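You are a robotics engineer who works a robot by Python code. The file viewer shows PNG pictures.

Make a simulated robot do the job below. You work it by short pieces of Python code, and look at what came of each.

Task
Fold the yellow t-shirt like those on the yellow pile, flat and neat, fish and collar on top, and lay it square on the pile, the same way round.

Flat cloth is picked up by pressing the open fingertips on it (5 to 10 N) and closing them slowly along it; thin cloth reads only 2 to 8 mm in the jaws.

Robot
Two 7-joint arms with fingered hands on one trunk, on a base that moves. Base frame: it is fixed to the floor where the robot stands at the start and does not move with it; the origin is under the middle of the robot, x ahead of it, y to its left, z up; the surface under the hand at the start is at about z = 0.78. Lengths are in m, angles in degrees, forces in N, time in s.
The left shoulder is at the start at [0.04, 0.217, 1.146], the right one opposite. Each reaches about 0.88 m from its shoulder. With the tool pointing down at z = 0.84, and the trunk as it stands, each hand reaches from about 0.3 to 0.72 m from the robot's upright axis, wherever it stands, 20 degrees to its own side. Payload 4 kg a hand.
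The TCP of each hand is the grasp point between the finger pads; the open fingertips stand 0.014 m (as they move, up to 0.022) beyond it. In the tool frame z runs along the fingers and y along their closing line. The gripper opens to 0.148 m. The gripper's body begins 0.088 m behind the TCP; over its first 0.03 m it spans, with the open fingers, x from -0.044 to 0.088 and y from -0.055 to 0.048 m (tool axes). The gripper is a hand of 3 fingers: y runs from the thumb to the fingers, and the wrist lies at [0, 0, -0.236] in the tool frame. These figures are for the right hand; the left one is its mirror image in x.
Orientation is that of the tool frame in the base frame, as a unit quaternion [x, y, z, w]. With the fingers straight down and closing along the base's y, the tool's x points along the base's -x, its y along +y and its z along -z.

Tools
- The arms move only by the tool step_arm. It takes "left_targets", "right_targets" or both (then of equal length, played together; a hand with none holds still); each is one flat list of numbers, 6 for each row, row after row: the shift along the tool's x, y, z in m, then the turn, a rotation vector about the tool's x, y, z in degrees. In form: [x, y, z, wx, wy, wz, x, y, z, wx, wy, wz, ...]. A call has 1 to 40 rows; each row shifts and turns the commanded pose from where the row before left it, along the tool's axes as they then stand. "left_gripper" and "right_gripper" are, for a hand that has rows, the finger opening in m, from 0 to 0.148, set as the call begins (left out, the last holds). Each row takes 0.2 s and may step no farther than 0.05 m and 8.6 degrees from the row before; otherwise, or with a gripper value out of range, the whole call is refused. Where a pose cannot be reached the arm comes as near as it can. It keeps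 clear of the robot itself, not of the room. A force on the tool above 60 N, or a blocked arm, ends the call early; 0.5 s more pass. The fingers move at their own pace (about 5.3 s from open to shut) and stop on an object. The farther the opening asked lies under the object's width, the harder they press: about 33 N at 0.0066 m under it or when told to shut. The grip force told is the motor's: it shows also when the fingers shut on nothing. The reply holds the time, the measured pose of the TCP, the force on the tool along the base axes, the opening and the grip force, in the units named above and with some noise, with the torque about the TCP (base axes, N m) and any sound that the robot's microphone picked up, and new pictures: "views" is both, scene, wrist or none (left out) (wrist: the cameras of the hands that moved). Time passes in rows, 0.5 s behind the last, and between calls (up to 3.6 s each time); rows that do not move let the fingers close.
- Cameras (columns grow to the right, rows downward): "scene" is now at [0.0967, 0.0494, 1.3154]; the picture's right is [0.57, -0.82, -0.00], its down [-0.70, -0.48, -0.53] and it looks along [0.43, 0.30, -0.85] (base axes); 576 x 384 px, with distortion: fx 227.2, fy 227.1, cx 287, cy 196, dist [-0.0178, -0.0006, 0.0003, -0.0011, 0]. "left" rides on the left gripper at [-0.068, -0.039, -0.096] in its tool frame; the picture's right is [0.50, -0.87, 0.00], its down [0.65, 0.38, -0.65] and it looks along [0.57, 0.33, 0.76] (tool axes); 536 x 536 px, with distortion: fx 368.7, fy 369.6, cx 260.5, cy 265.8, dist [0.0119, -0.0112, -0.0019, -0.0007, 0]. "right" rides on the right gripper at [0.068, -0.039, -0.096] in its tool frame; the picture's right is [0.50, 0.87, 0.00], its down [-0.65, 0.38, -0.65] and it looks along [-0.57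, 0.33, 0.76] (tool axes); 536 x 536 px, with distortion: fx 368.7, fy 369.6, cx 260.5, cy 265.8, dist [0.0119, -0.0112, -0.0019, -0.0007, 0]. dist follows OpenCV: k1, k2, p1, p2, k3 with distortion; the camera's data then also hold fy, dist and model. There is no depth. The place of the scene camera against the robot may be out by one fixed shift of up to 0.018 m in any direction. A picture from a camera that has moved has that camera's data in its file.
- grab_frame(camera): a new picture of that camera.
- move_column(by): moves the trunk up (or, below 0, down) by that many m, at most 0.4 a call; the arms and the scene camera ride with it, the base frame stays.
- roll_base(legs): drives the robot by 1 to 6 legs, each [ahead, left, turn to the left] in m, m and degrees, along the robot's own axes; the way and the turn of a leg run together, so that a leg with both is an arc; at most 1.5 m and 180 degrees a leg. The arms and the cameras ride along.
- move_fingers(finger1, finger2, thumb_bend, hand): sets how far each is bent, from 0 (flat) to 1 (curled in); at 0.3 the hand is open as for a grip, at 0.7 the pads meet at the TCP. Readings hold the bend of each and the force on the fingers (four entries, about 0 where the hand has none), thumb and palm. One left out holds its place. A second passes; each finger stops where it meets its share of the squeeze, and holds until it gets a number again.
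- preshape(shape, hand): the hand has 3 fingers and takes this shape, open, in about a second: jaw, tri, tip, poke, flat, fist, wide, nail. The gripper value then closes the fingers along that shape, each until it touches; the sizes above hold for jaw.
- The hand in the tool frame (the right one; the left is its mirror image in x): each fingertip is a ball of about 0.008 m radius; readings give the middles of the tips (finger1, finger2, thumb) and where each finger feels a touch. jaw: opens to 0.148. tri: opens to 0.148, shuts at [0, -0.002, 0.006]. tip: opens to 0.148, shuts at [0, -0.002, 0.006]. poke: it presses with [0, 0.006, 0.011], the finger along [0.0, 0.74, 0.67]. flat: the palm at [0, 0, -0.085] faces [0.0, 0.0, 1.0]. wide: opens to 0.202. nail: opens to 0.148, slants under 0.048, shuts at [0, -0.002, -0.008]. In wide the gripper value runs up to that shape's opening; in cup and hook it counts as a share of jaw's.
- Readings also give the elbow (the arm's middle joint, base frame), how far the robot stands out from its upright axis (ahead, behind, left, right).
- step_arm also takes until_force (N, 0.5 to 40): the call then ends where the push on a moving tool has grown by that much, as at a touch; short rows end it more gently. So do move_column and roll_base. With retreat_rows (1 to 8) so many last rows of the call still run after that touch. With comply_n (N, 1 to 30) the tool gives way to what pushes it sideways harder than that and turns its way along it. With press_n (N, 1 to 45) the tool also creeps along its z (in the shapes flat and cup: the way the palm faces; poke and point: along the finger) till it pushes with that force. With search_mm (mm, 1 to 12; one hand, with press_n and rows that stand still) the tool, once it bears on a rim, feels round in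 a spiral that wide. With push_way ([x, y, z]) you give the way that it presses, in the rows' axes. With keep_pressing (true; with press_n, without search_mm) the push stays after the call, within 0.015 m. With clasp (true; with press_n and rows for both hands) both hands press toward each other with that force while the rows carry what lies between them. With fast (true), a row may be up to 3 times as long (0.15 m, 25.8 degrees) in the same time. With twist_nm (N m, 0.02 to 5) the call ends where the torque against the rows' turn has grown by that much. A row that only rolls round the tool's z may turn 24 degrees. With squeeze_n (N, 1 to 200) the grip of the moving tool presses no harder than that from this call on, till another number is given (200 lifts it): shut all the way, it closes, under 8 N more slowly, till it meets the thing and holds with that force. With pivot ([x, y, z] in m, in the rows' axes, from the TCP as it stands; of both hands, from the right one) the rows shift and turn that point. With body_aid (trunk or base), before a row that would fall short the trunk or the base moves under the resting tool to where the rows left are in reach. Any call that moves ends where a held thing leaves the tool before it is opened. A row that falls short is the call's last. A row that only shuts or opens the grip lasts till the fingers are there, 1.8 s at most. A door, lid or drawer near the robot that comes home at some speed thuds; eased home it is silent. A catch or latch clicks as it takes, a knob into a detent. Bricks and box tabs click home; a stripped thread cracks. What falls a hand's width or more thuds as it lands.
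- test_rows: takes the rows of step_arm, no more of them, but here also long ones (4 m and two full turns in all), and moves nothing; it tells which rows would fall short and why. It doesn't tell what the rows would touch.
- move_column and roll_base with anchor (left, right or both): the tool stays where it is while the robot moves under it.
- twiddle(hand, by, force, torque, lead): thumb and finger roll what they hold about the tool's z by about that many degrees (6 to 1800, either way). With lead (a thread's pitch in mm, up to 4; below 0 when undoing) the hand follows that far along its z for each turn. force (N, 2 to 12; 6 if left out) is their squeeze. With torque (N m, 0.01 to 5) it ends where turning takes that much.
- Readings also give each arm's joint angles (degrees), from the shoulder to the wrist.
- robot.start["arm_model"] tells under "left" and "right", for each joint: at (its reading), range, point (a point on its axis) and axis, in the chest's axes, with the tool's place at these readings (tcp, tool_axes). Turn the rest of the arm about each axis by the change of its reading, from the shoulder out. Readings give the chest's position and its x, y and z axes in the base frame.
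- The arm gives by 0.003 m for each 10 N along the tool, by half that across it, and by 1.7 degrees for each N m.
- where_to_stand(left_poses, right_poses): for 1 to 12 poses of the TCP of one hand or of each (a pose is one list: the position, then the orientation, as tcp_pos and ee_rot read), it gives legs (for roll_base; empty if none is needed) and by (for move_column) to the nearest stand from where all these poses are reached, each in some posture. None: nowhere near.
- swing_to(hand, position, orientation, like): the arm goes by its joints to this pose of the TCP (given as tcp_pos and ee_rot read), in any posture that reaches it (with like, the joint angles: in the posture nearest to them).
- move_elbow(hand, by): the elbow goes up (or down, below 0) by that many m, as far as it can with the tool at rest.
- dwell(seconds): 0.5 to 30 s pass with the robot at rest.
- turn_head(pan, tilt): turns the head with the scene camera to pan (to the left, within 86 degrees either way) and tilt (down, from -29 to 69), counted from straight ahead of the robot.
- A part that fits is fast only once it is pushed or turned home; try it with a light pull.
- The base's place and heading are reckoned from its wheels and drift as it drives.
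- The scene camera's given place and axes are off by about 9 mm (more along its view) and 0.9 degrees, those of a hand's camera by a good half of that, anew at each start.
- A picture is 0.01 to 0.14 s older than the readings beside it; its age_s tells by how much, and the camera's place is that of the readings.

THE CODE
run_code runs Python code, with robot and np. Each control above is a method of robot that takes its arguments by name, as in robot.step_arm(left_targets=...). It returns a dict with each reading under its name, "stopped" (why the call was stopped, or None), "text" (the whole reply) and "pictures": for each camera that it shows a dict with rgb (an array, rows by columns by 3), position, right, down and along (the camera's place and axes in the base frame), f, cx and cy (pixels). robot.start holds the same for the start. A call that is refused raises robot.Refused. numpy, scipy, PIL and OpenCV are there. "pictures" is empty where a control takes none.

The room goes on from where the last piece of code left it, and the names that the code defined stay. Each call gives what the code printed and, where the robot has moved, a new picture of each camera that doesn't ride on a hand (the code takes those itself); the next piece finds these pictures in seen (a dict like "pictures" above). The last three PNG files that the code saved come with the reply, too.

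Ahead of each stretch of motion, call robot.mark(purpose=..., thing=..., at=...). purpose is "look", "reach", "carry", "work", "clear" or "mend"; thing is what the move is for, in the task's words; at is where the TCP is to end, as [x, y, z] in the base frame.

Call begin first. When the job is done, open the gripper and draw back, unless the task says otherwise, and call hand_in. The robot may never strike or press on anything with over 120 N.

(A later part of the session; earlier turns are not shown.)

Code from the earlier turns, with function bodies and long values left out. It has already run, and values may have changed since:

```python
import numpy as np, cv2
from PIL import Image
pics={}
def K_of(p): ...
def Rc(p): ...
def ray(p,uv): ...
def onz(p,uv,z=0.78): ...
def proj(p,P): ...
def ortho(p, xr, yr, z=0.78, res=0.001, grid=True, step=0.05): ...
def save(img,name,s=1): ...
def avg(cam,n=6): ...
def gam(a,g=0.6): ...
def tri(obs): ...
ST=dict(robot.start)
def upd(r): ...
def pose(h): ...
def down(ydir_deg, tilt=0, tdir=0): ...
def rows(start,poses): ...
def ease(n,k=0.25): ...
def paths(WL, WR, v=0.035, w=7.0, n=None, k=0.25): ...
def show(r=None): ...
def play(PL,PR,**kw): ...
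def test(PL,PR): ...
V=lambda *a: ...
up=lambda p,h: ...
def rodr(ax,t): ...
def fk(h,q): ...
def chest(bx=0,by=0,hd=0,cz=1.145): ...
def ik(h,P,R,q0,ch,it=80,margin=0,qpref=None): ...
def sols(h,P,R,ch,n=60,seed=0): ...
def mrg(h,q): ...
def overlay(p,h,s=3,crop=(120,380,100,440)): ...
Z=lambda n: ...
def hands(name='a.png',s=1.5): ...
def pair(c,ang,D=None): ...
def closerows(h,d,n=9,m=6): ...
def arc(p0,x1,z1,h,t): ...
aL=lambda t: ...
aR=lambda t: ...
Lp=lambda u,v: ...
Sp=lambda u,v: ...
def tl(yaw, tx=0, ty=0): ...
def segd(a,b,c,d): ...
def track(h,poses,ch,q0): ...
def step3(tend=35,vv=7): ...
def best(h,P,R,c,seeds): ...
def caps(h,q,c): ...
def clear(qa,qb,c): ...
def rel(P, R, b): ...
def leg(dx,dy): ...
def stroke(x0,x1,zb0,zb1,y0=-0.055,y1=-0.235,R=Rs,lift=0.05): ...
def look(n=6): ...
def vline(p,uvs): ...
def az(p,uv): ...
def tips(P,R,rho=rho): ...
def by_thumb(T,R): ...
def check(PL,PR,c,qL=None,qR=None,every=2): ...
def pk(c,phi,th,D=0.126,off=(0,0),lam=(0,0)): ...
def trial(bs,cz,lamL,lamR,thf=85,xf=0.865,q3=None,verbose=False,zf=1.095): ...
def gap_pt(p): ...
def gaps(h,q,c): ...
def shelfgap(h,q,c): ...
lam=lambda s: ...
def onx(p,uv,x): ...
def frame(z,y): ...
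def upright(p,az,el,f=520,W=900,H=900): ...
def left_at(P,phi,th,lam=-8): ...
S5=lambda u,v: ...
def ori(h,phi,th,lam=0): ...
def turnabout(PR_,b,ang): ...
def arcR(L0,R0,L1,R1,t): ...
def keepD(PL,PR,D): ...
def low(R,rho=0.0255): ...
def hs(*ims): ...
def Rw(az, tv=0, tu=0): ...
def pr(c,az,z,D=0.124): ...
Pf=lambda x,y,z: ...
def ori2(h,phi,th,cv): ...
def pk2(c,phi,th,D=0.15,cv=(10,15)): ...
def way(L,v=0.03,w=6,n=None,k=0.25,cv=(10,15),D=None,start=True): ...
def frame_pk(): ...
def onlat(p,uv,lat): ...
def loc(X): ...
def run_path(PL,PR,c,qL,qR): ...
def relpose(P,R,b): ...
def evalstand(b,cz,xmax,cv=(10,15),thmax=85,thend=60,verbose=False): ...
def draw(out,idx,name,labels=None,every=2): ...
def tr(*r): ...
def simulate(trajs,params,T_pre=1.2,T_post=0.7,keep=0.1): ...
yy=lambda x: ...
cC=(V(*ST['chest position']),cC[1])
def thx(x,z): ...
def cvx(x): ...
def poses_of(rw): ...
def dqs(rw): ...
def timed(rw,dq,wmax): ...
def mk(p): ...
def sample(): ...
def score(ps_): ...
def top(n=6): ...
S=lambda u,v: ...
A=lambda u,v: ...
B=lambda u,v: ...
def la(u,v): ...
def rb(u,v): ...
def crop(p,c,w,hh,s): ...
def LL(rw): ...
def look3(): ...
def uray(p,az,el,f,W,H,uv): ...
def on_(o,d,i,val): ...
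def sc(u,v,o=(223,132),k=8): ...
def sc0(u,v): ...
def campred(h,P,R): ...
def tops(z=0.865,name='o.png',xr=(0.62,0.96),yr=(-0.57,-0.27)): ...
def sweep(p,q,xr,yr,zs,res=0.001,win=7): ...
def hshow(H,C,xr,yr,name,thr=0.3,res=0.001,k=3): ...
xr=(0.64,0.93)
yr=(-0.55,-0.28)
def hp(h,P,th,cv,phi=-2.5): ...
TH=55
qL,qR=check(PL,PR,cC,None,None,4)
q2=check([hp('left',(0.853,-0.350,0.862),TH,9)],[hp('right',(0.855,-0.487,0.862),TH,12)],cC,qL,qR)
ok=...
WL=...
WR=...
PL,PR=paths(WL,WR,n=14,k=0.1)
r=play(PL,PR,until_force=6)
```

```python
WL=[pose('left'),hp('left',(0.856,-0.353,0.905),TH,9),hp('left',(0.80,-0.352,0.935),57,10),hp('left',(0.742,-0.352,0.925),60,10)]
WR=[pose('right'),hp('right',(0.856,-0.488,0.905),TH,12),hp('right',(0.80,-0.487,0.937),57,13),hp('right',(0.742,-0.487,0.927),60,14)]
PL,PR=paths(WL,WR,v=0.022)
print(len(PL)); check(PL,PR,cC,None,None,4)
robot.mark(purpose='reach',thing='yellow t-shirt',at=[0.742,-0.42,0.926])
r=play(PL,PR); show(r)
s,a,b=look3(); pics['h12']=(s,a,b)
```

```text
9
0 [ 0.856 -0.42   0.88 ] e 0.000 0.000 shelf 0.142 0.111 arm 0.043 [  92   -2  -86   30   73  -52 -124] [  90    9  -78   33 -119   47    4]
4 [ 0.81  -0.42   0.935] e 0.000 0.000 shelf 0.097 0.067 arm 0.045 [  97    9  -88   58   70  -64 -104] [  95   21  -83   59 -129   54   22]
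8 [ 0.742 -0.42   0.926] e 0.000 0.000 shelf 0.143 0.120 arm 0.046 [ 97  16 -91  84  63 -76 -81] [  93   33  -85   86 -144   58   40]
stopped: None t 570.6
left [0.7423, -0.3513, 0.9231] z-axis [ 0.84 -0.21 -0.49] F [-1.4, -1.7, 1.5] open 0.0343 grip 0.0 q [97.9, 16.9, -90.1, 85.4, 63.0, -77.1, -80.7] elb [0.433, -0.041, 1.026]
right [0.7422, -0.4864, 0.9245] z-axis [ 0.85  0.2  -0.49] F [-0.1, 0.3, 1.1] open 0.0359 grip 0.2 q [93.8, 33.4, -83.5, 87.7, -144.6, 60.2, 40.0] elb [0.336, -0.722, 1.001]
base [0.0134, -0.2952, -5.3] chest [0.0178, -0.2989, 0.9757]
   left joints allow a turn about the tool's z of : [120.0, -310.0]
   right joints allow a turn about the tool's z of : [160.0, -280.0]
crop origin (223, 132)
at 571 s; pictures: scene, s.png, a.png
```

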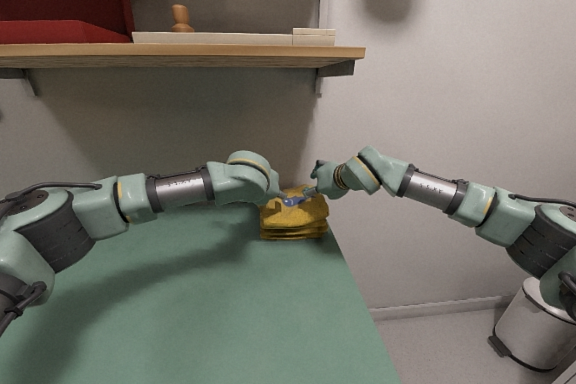

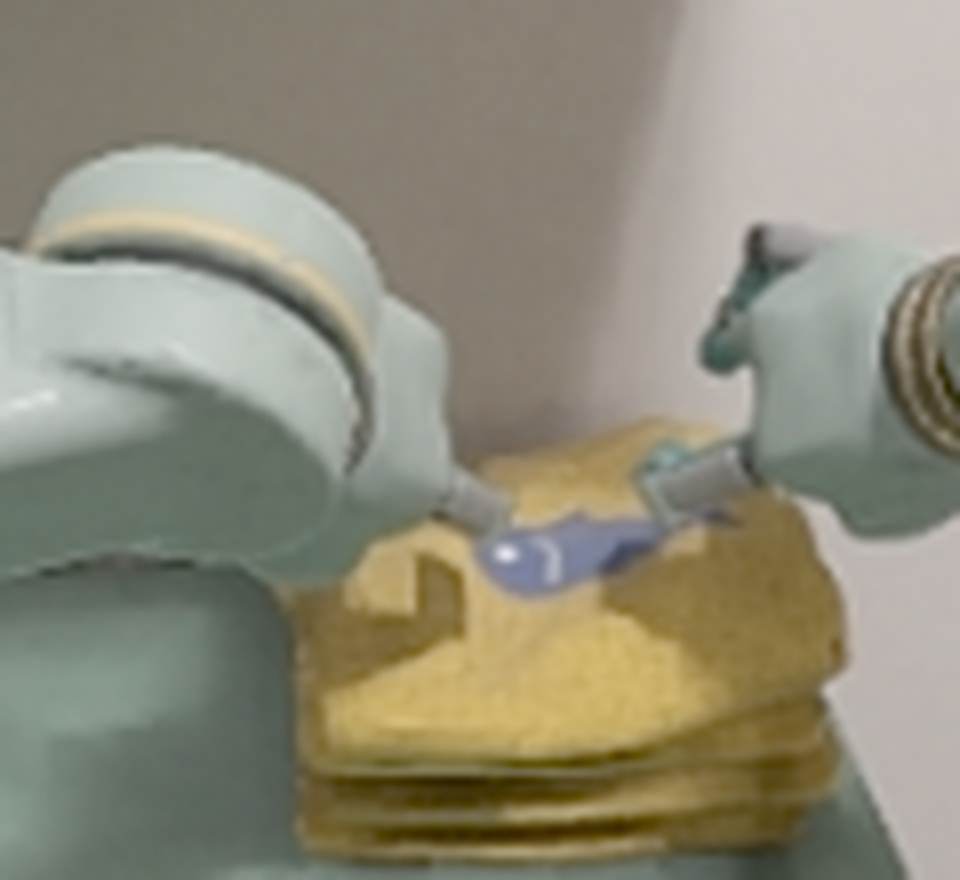

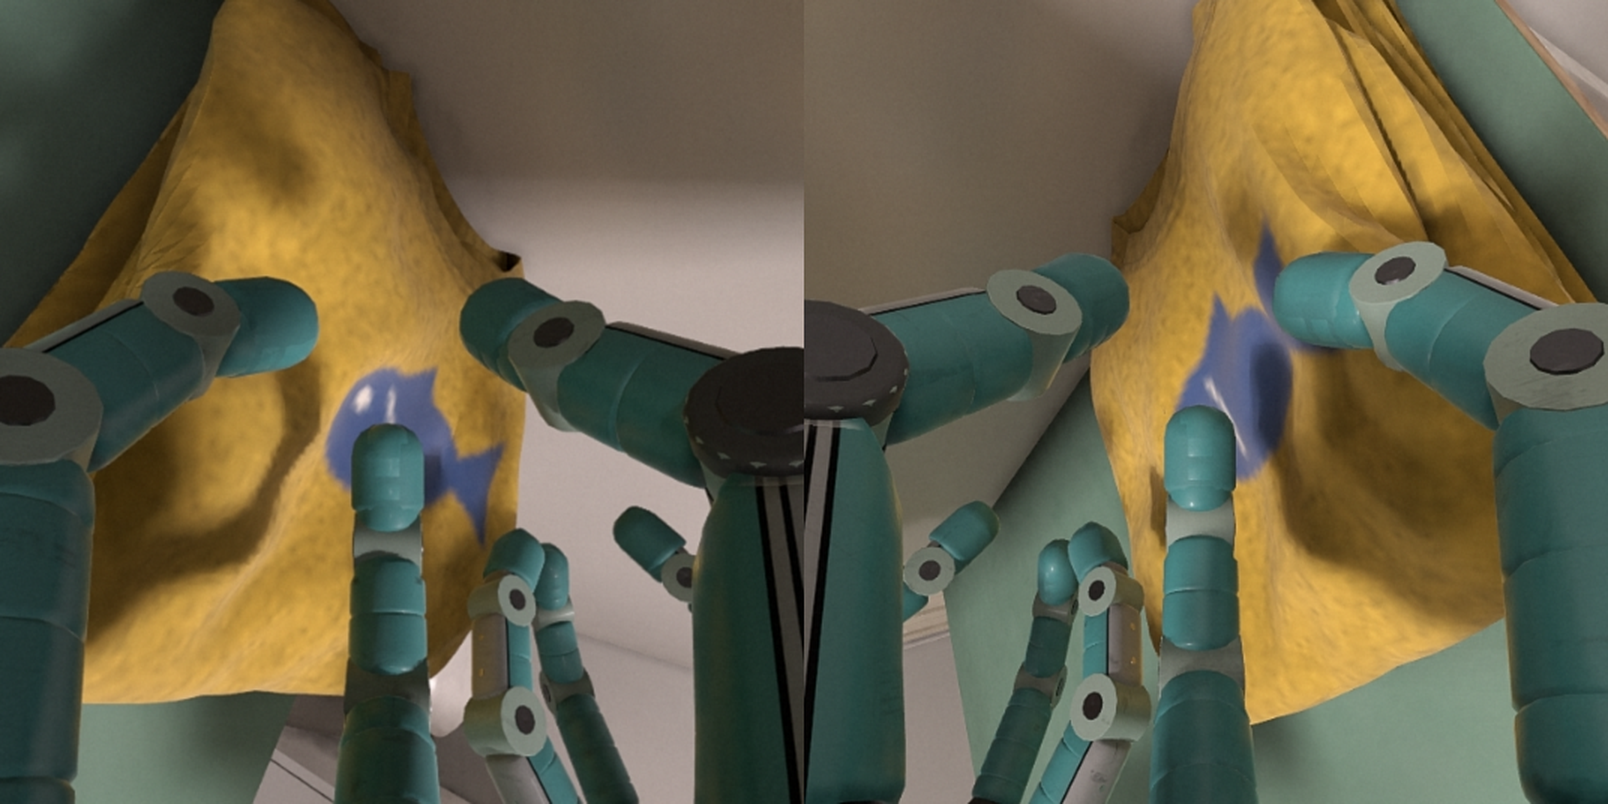

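```python
a=avg('left',12);b=avg('right',12)
save(np.hstack([gam(upright(a,-45,-45,f=520,W=800,H=700)),gam(upright(b,45,-45,f=520,W=800,H=700))]),'u.png')
tops(0.87)
from scipy import ndimage as ndi
def orthoH(p,xr,yr,Hm,res):
    xs=np.arange(xr[1],xr[0],-res); ys=np.arange(yr[1],yr[0],-res)
    X,Y=np.meshgrid(xs,ys,indexing='ij')
    uv=proj(p,np.c_[X.ravel(),Y.ravel(),(Hm+0*X).ravel()]).reshape(*X.shape,2).astype('f4')
    return cv2.remap(np.ascontiguousarray(p['rgb']),uv[...,0],uv[...,1],cv2.INTER_CUBIC)
def costvol(p,q,xr,yr,H0,dzs,res=0.001,win=4):
    S=[]
    def prep(p,Hm):
        im=orthoH(p,xr,yr,Hm,res).astype('f4')
        m=((im[...,0]>im[...,2]*1.5)&(im[...,0]>30))|((im[...,2]>im[...,1]*1.15)&(im[...,2]>40))
        g=np.log(im[...,0]+im[...,1]+5)
        g=cv2.GaussianBlur(g,(0,0),0.9)-cv2.GaussianBlur(g,(0,0),2.5)
        m=cv2.erode(m.astype('u1'),np.ones((7,7))).astype('f4')
        g=g/np.sqrt(cv2.GaussianBlur(g*g,(0,0),2)+2e-5)
        return g*m,m
    G=lambda x:cv2.GaussianBlur(x,(0,0),win)
    for dz in dzs:
        g1,m1=prep(p,H0+dz);g2,m2=prep(q,H0+dz);m=m1*m2
        S.append(G(g1*g2*m)/np.sqrt(G(g1*g1*m)*G(g2*g2*m)+1e-3)*np.clip(G(m)*1.3,0,1))
    return np.array(S)
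def sgm(S,P1=0.06,P2=2.0):
    Cst=-S.transpose(1,2,0);A=np.zeros_like(Cst)
    for ax in(0,1):
        for d in(1,-1):
            X=np.moveaxis(Cst,ax,0)[::d];O=np.zeros_like(X);prev=X[0].copy();O[0]=prev
            for i in range(1,len(X)):
                m=prev.min(1,keepdims=True);t=np.minimum(prev,m+P2)
                t[:,1:]=np.minimum(t[:,1:],prev[:,:-1]+P1);t[:,:-1]=np.minimum(t[:,:-1],prev[:,1:]+P1)
                prev=X[i]+t-m;O[i]=prev
            A+=np.moveaxis(O[::d],0,ax)
    return A.argmin(2)
def hmap(p,q,name='h.png'):
    H0=np.full((len(np.arange(xr[1],xr[0],-0.001)),len(np.arange(yr[1],yr[0],-0.001))),0.865)
    for it,(rng,sm) in enumerate([(0.036,7),(0.02,5),(0.012,3)]):
        dzs=np.arange(-rng,rng+1e-6,0.001);S=costvol(p,q,xr,yr,H0,dzs);k=sgm(S,0.15,6.0)
        Hh=H0+dzs[k];Cc=np.take_along_axis(S,k[None],0)[0]
        w=np.clip(Cc,0.02,1)**3;H0=ndi.gaussian_filter(Hh*w,sm)/ndi.gaussian_filter(w,sm)
    hshow(Hh,Cc,xr,yr,name,thr=0.3);return Hh,Cc
H11,C11=hmap(pics['h11'][1],pics['h11'][2],'h1.png')
H12,C12=hmap(a,b,'h2.png')
save(np.hstack([np.array(Image.open('h1.png')),np.array(Image.open('h2.png'))]),'h.png')
tops(0.87);Image.open('u.png').save('u.png');Image.open('h.png').save('h.png')
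```

```text
at 571 s; pictures: o.png, u.png, h.png
```

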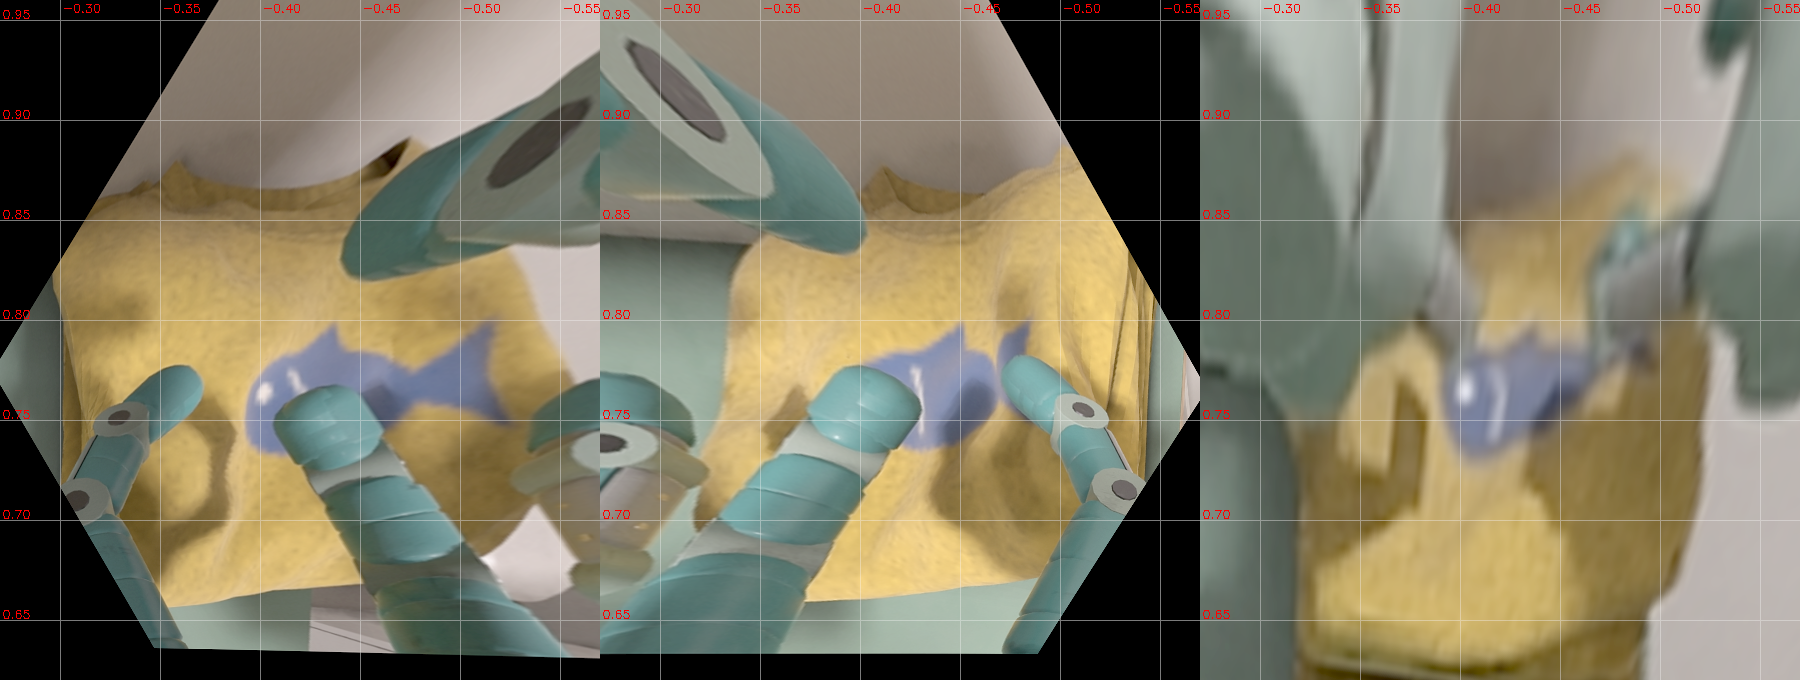

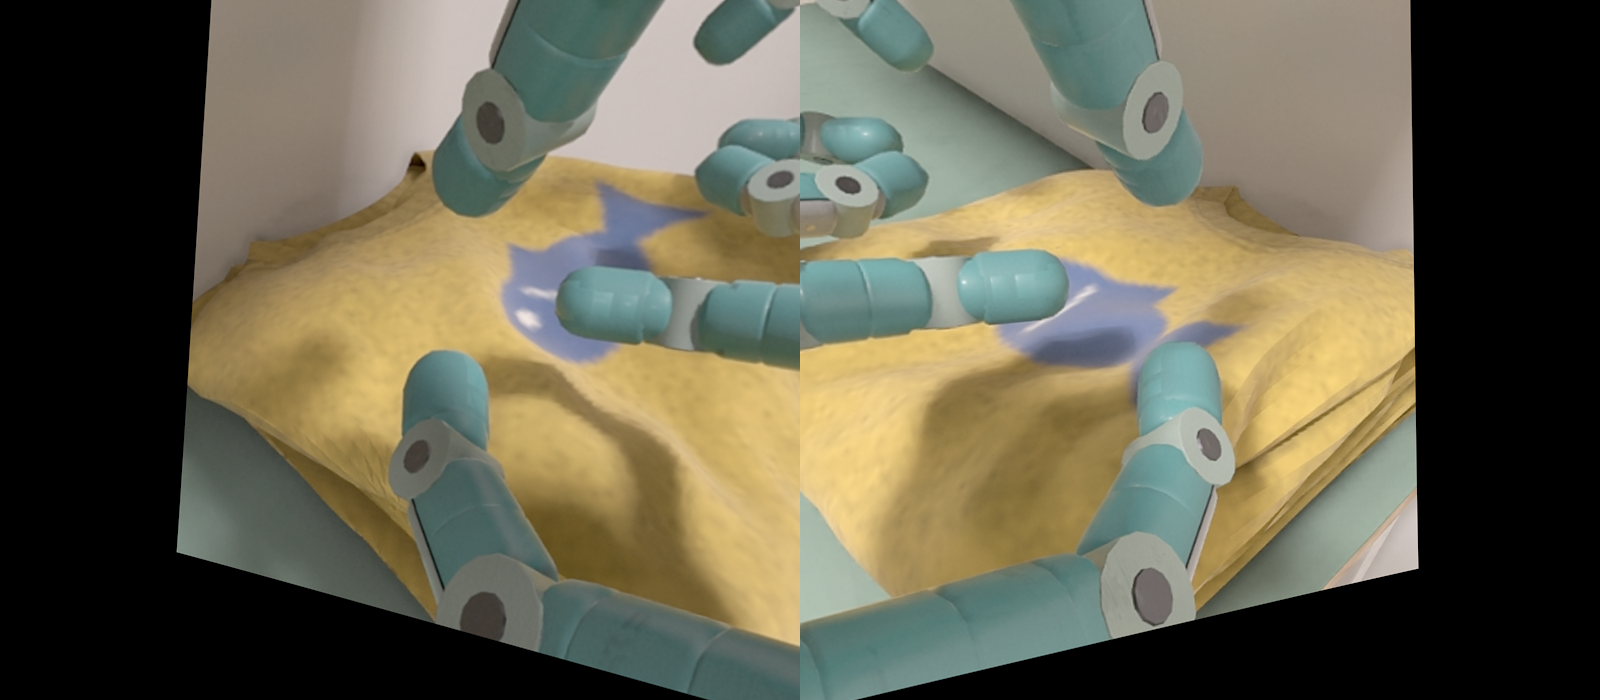

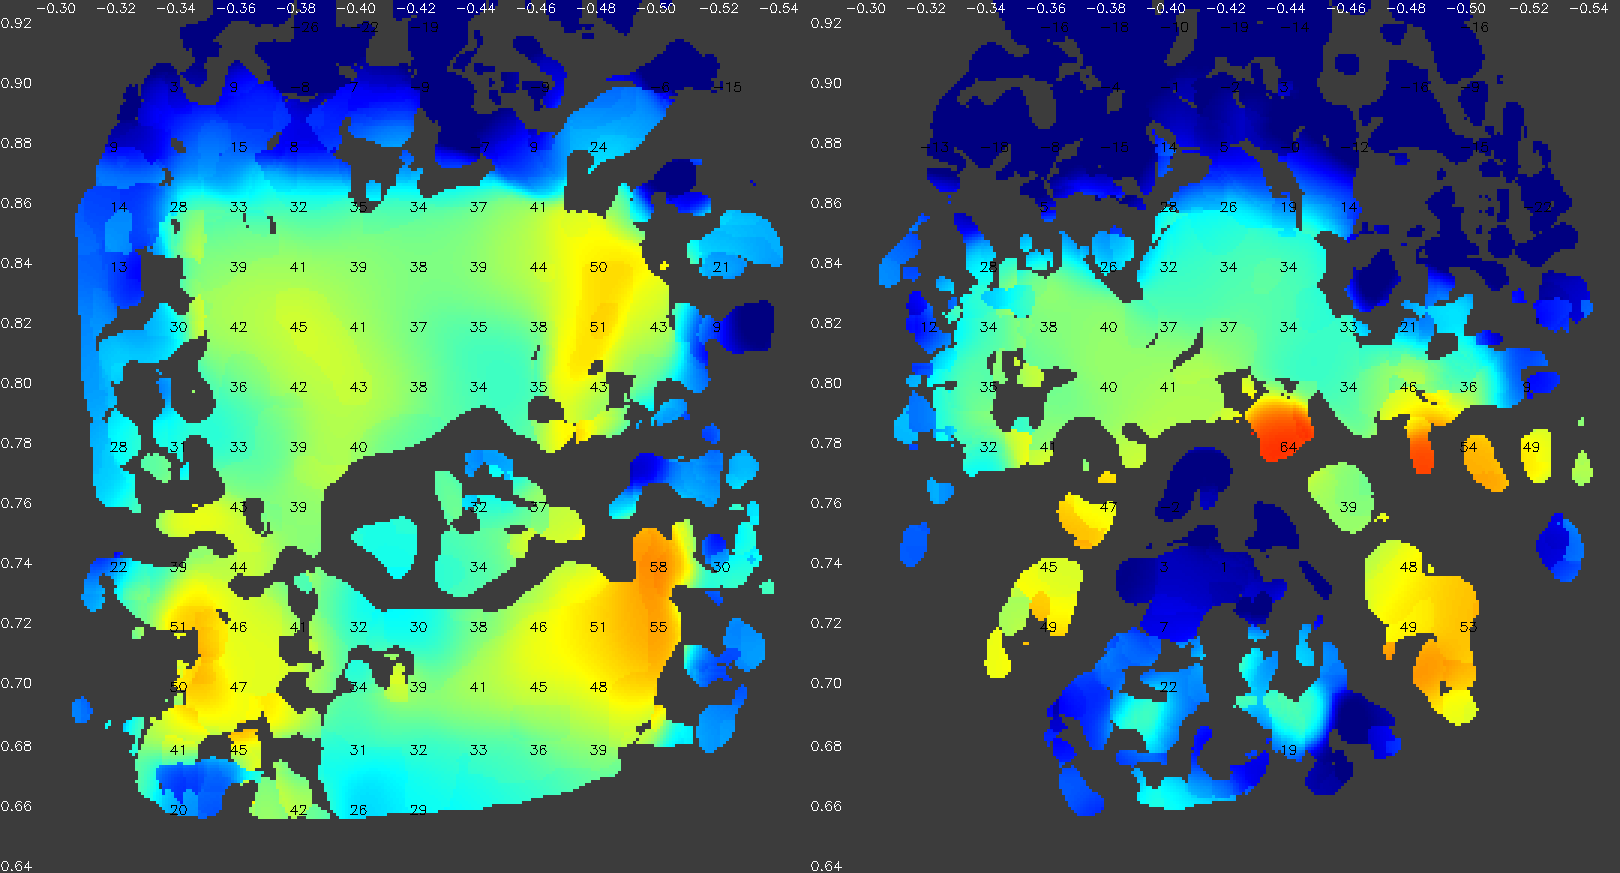

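```python
WL=[pose('left'),hp('left',(0.738,-0.352,0.904),61,10),hp('left',(0.738,-0.348,0.880),62,10),hp('left',(0.738,-0.347,0.856),62,10)]
WR=[pose('right'),hp('right',(0.738,-0.485,0.908),61,14),hp('right',(0.732,-0.490,0.882),62,14),hp('right',(0.731,-0.491,0.857),62,14)]
PL,PR=paths(WL,WR,n=15,k=0.1)
robot.mark(purpose='work',thing='yellow t-shirt',at=[0.735,-0.419,0.86])
r=play(PL,PR,until_force=8); show(r)
s,a,b=look3()
```

```text
stopped: stopped in row 15 (left hand): the force on the tool changed by as much as was asked; the commanded pose now lies on the row's line, as far along as the tool got t 574.4
left [0.7377, -0.3468, 0.8695] z-axis [ 0.86 -0.22 -0.46] F [-1.7, -2.4, 9.0] open 0.0338 grip 0.1 q [91.6, 18.3, -92.0, 89.1, 52.2, -76.1, -75.4] elb [0.435, -0.033, 0.986]
right [0.7311, -0.4911, 0.8694] z-axis [ 0.87  0.2  -0.45] F [0.9, 0.4, 6.4] open 0.0369 grip 0.2 q [85.2, 36.1, -82.2, 93.1, -156.4, 56.8, 47.0] elb [0.326, -0.736, 0.954]
base [0.0134, -0.2952, -5.3] chest [0.0161, -0.2986, 0.9757]
   left joints allow a turn about the tool's z of : [130.0, -260.0]
   right joints allow a turn about the tool's z of : [150.0, -280.0]
   stopped in row 15 (left hand) : the force on the tool changed by as much as was asked; the commanded pose now lies on the row's line, as far along as the tool got
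crop origin (223, 132)
at 574 s; pictures: scene, s.png, a.png
```

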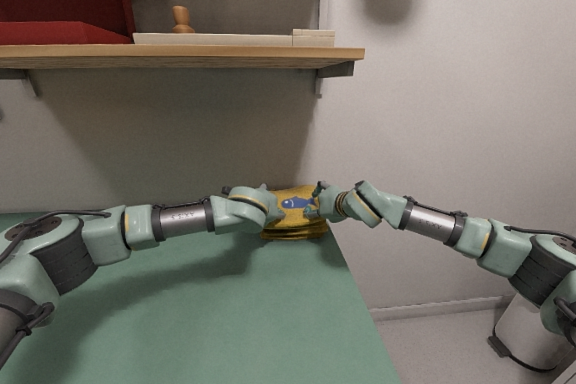

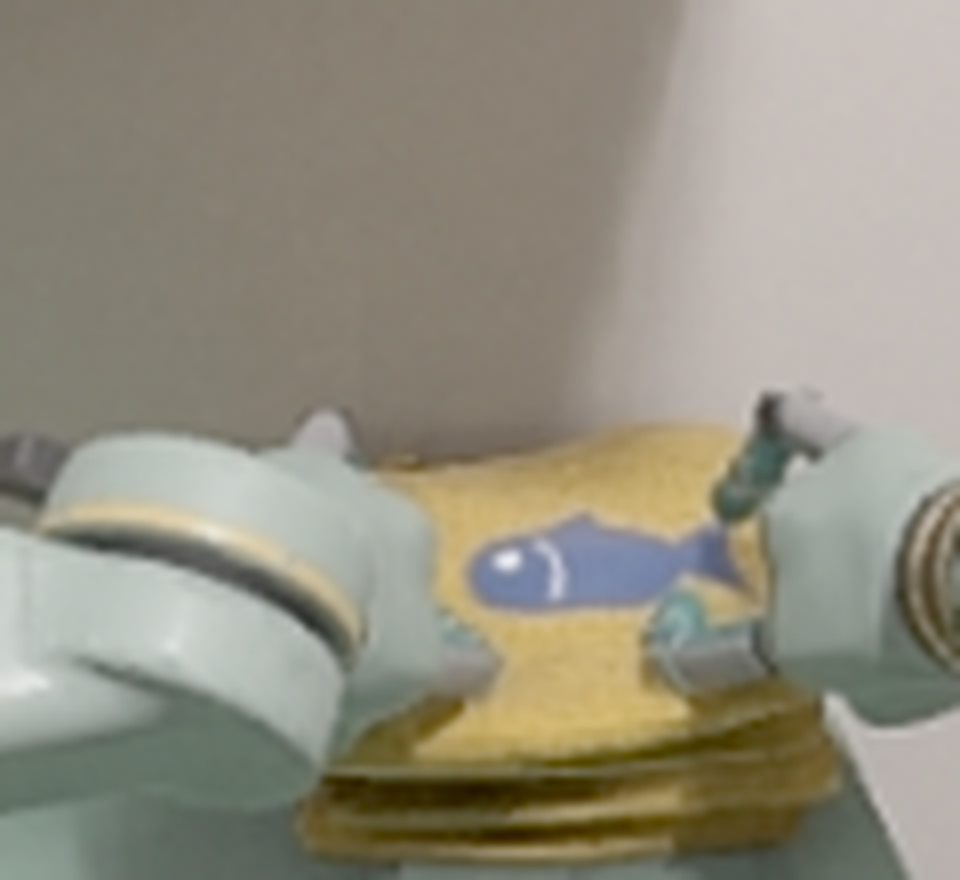

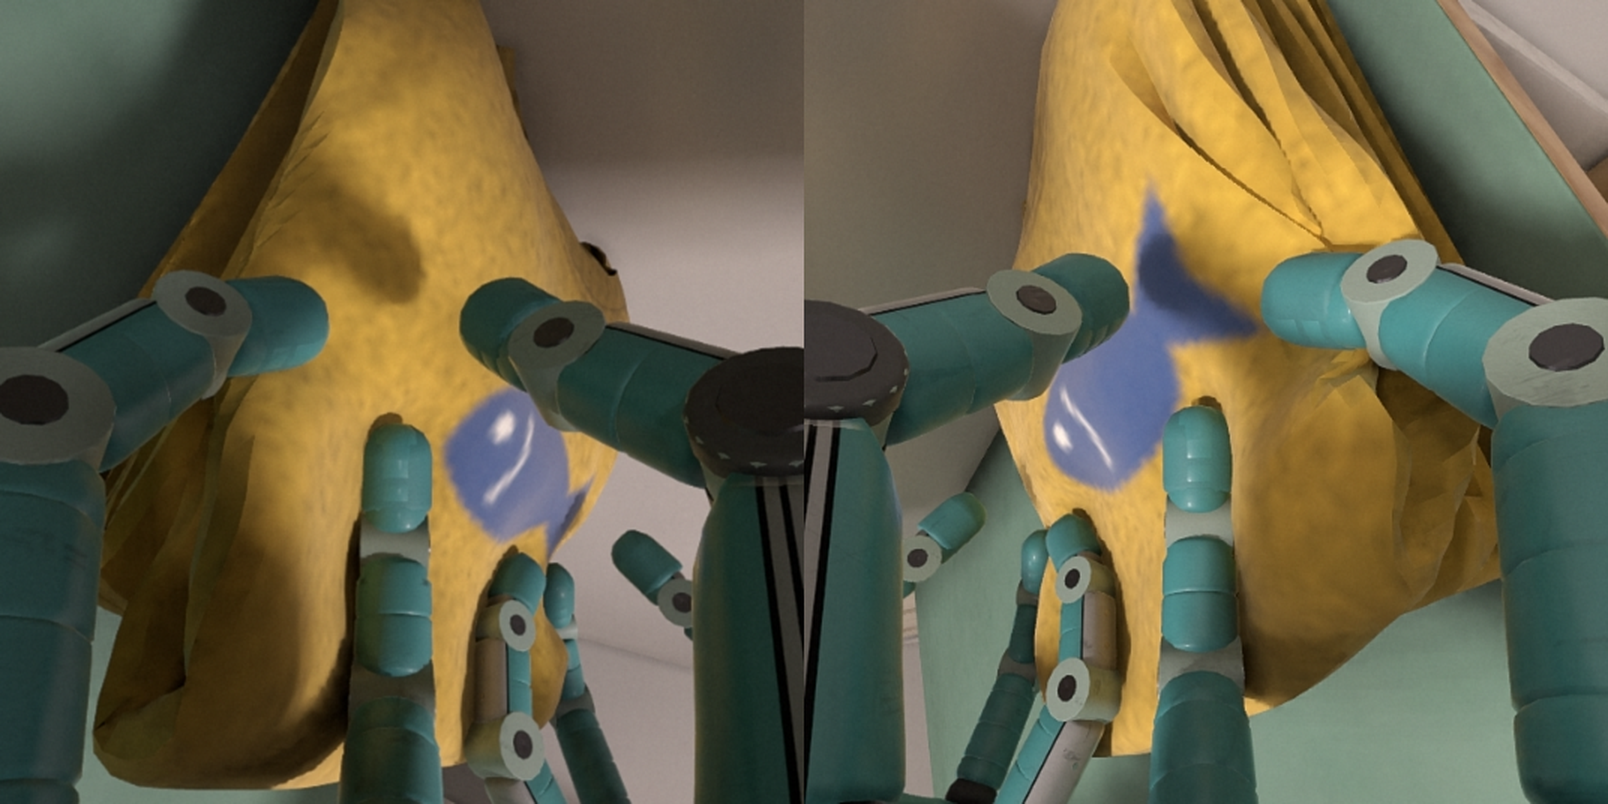

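```python
P2=pk2((0.695,-0.419,1.02),-2.5,57,0.2,(10,14))
WL=[pose('left'),hp('left',(0.737,-0.346,0.915),61,10),P2[0]]
WR=[pose('right'),hp('right',(0.731,-0.492,0.915),61,14),P2[1]]
PL,PR=paths(WL,WR,v=0.018)
print(len(PL))
robot.mark(purpose='clear',thing='yellow t-shirt',at=[0.695,-0.419,1.02])
r=play(PL,PR,left_gripper=0.148,right_gripper=0.148); show(r)
a=avg('left',14);b=avg('right',14);s=avg('scene',6); pics['h13']=(s,a,b)
im,o=crop(s,(0.8,-0.4,0.87),100,80,8)
u=np.hstack([gam(upright(a,-40,-60,f=760,W=800,H=640)),gam(upright(b,43,-60,f=760,W=800,H=640))])
H13,C13=hmap(a,b,'h2.png')
save(u,'u.png'); tops(0.865)
h2=np.array(Image.open('h2.png'));im=np.pad(im,((0,h2.shape[0]-im.shape[0]),(0,0),(0,0)));save(np.hstack([h2,im]),'h.png')
```

```text
11
stopped: None t 577.1
left [0.7005, -0.3204, 1.0171] z-axis [ 0.81 -0.21 -0.54] F [-1.2, -1.5, 1.4] open 0.1481 grip 0.0 q [108.8, 21.2, -86.5, 90.5, 81.8, -86.8, -82.6] elb [0.412, -0.012, 1.092]
right [0.6912, -0.5194, 1.0173] z-axis [ 0.82  0.21 -0.53] F [0.1, 0.4, 0.5] open 0.1479 grip 0.1 q [104.5, 39.5, -81.0, 92.4, -132.4, 71.0, 29.9] elb [0.302, -0.752, 1.057]
base [0.0134, -0.2952, -5.3] chest [0.0174, -0.2989, 0.9762]
   left joints allow a turn about the tool's z of : [90.0, -260.0]
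   right joints allow a turn about the tool's z of : [170.0, -220.0]
at 577 s; pictures: scene, u.png, o.png, h.png
```

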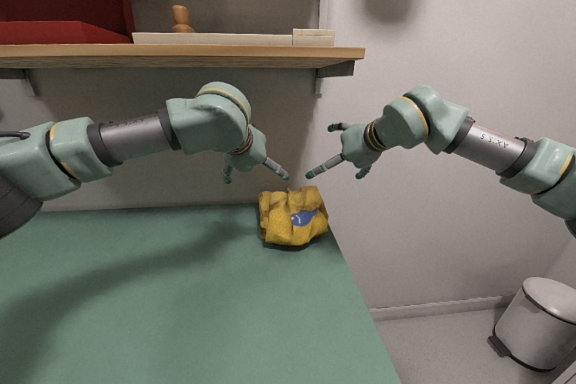

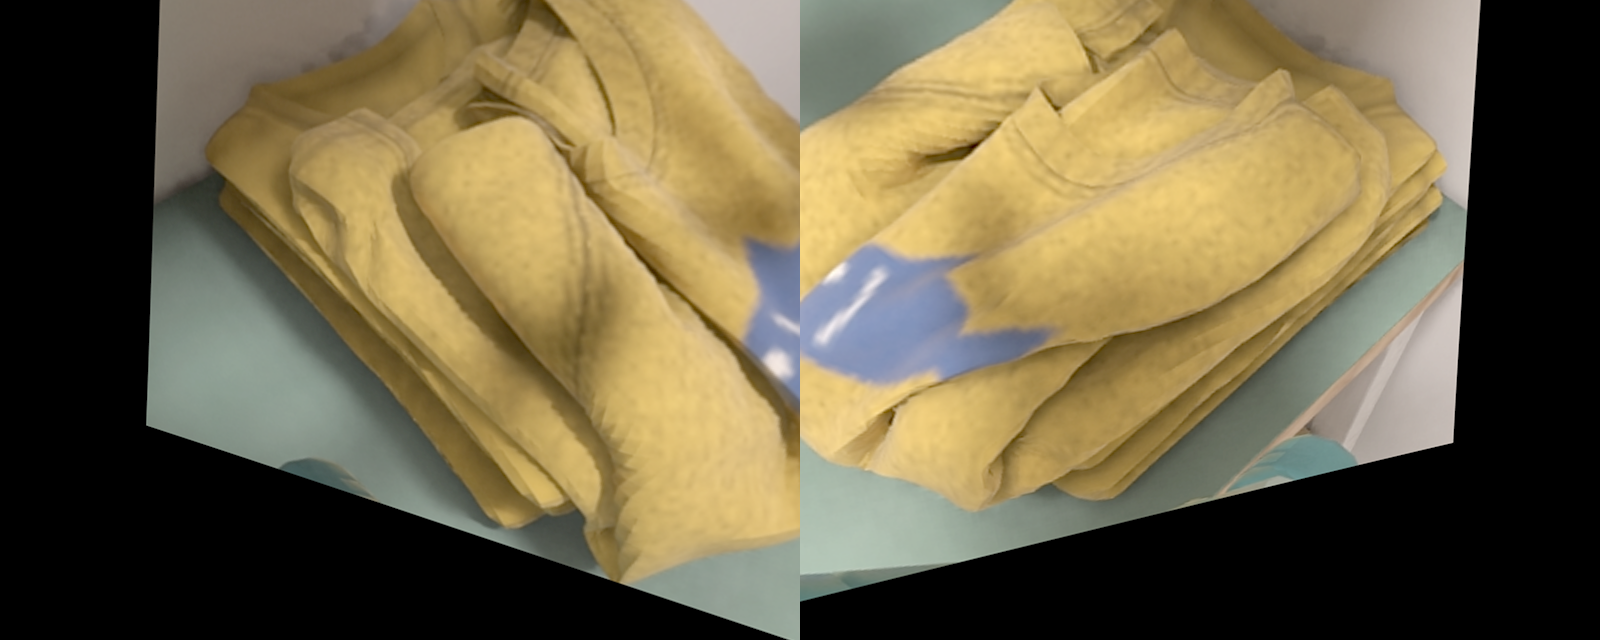

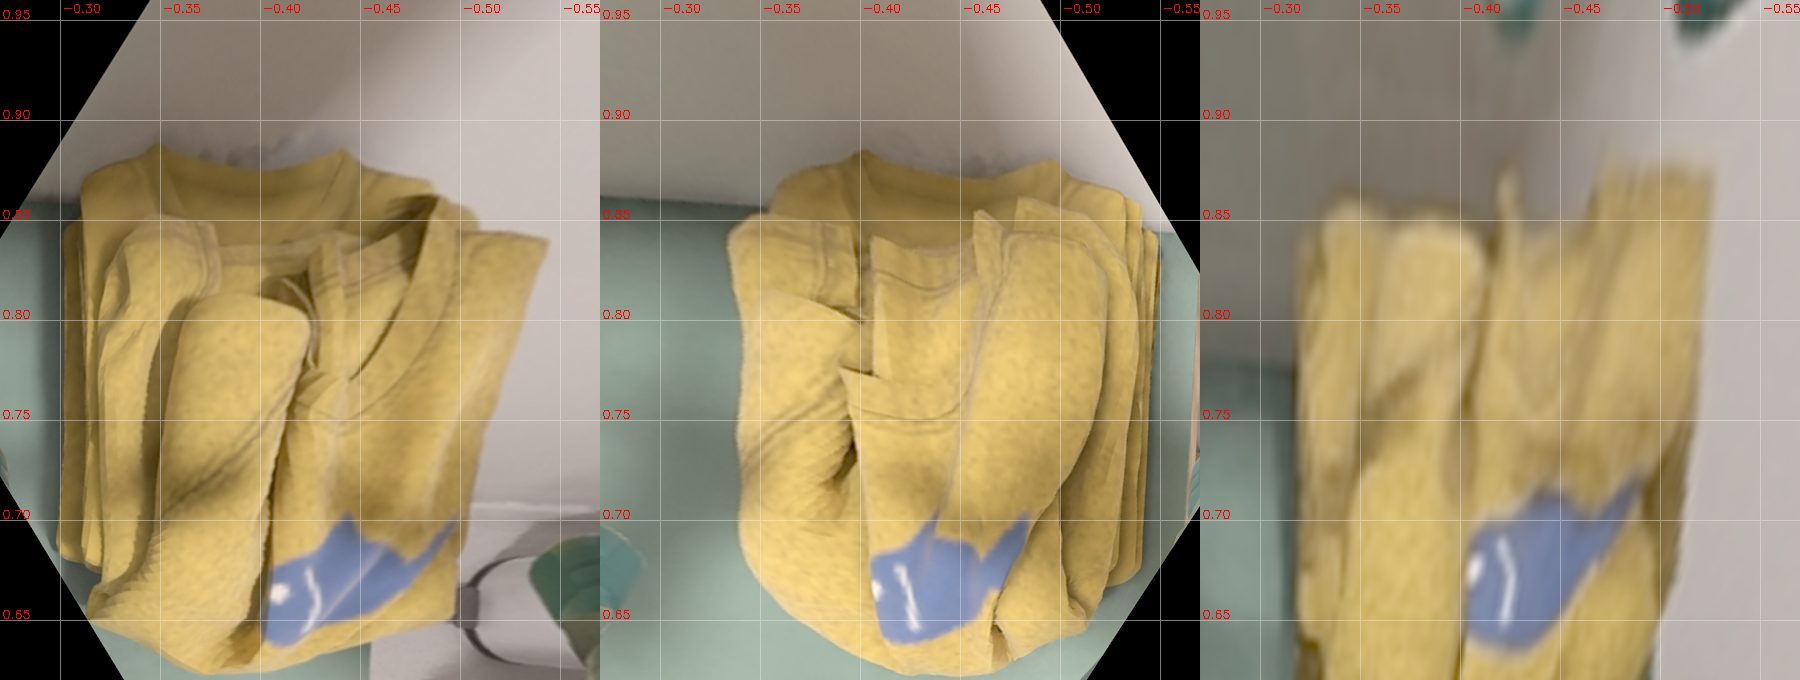

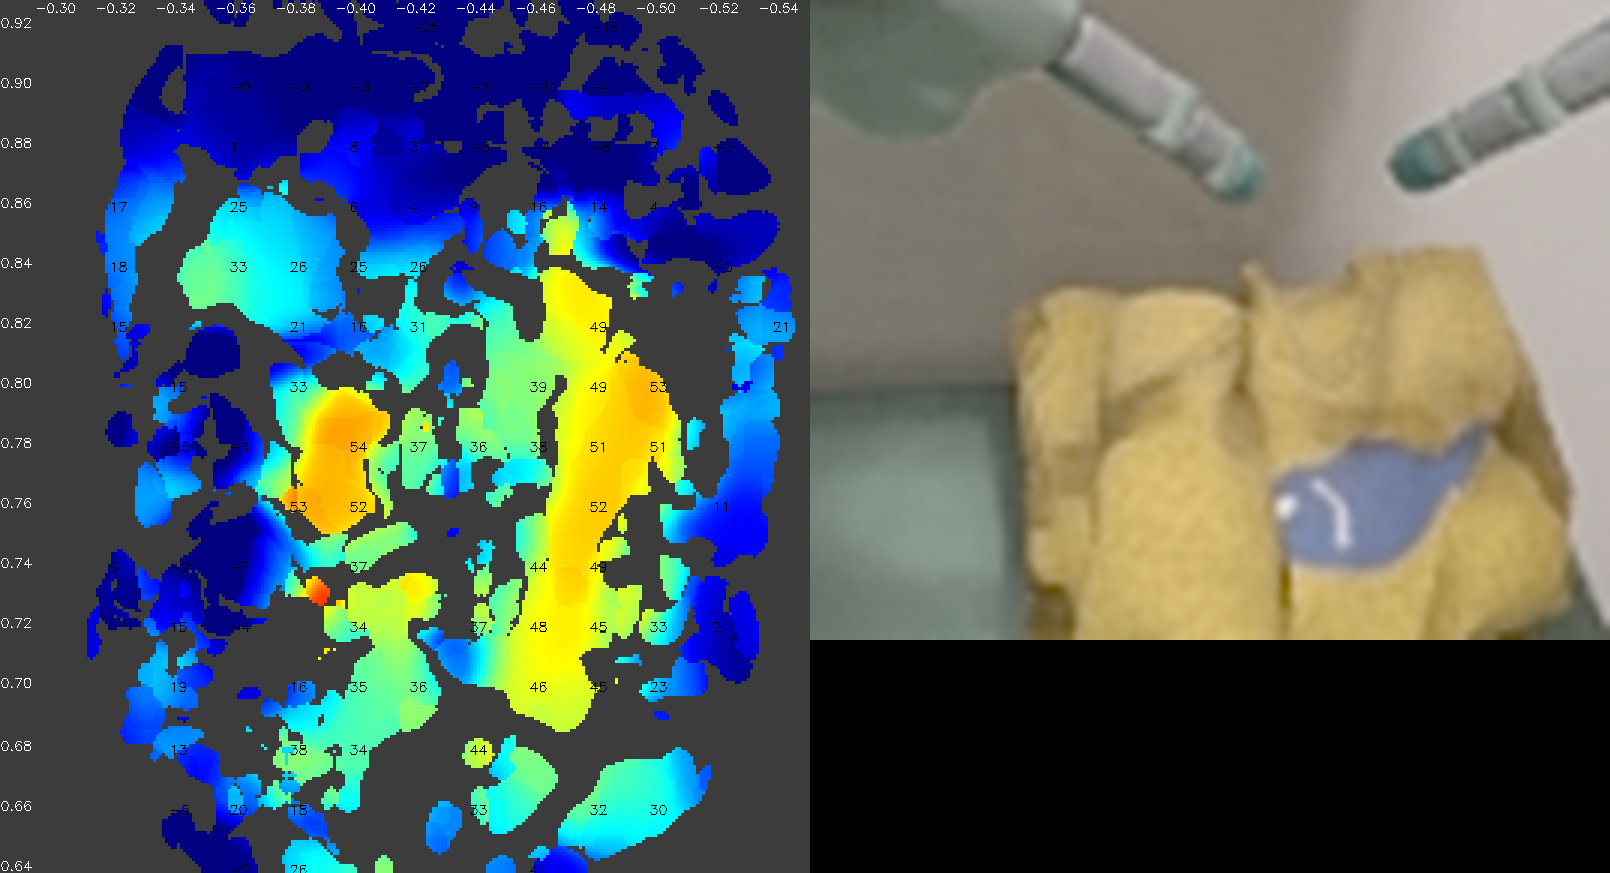

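```python
print(r['text'][:1500])
save(np.hstack([gam(a['rgb']),gam(b['rgb'])]),'a.png',1.7)
im,o=crop(s,(0.74,-0.42,0.84),100,90,10); save(im,'s.png'); print(o)
save(np.hstack([gam(ortho(p,(0.58,0.93),(-0.56,-0.28),z=0.868,res=0.00035,step=0.05)) for p in(a,b)]),'o.png')
```

```text
time: 577.1
left_tcp_pos: [0.7005, -0.3204, 1.0171]
left_ee_rot: [-0.576, 0.663, -0.392, 0.272]
left_contact_force: [-1.2, -1.5, 1.4]
left_torque: [0.24, 0.1, 0.25]
left_opening: 0.1481
left_finger_force: 0.0
left_shape: jaw
left_bend: [0.3, 0.29, 0.3]
left_finger forces: [0.1, 0.0, 0.1, 0.0, 0.1, 0.0]
left_fingertips: [[-0.0709, 0.041, 0.0065], [0.0722, 0.0412, 0.0059], [-0.0003, -0.0819, 0.0063]]
left_joint angles: [108.8, 21.2, -86.5, 90.5, 81.8, -86.8, -82.6]
left_elbow: [0.412, -0.012, 1.092]
right_tcp_pos: [0.6912, -0.5194, 1.0173]
right_ee_rot: [0.646, -0.591, 0.264, -0.404]
right_contact_force: [0.1, 0.4, 0.5]
right_torque: [-0.07, 0.16, -0.16]
right_opening: 0.1479
right_finger_force: 0.1
right_shape: jaw
right_bend: [0.3, 0.29, 0.29]
right_finger forces: [0.0, 0.0, 0.0, 0.0, 0.0, 0.1]
right_fingertips: [[0.0707, 0.0416, 0.006], [-0.0722, 0.0412, 0.005], [-0.0002, -0.082, 0.0059]]
right_joint angles: [104.5, 39.5, -81.0, 92.4, -132.4, 71.0, 29.9]
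right_elbow: [0.302, -0.752, 1.057]
left joints allow a turn about the tool's z of: [90.0, -260.0]
right joints allow a turn about the tool's z of: [170.0, -220.0]
trunk travel left (down, up): [-0.146, 0.359]
robot x, y, heading: [0.0134, -0.2952, -5.3]
stands out: [0.76, 0.28, 0.38, 0.5]
chest position: [0.0174, -0.2989, 0.9762]
chest axes: [[0.9958, -0.091, -0.005], [0.091, 0.9959, 0.0006], [0.0049, -0.0011, 1.0]]
head pan, tilt: [-3.0, 26.9]
(242, 168)
at 577 s; pictures: a.png, s.png, o.png
```

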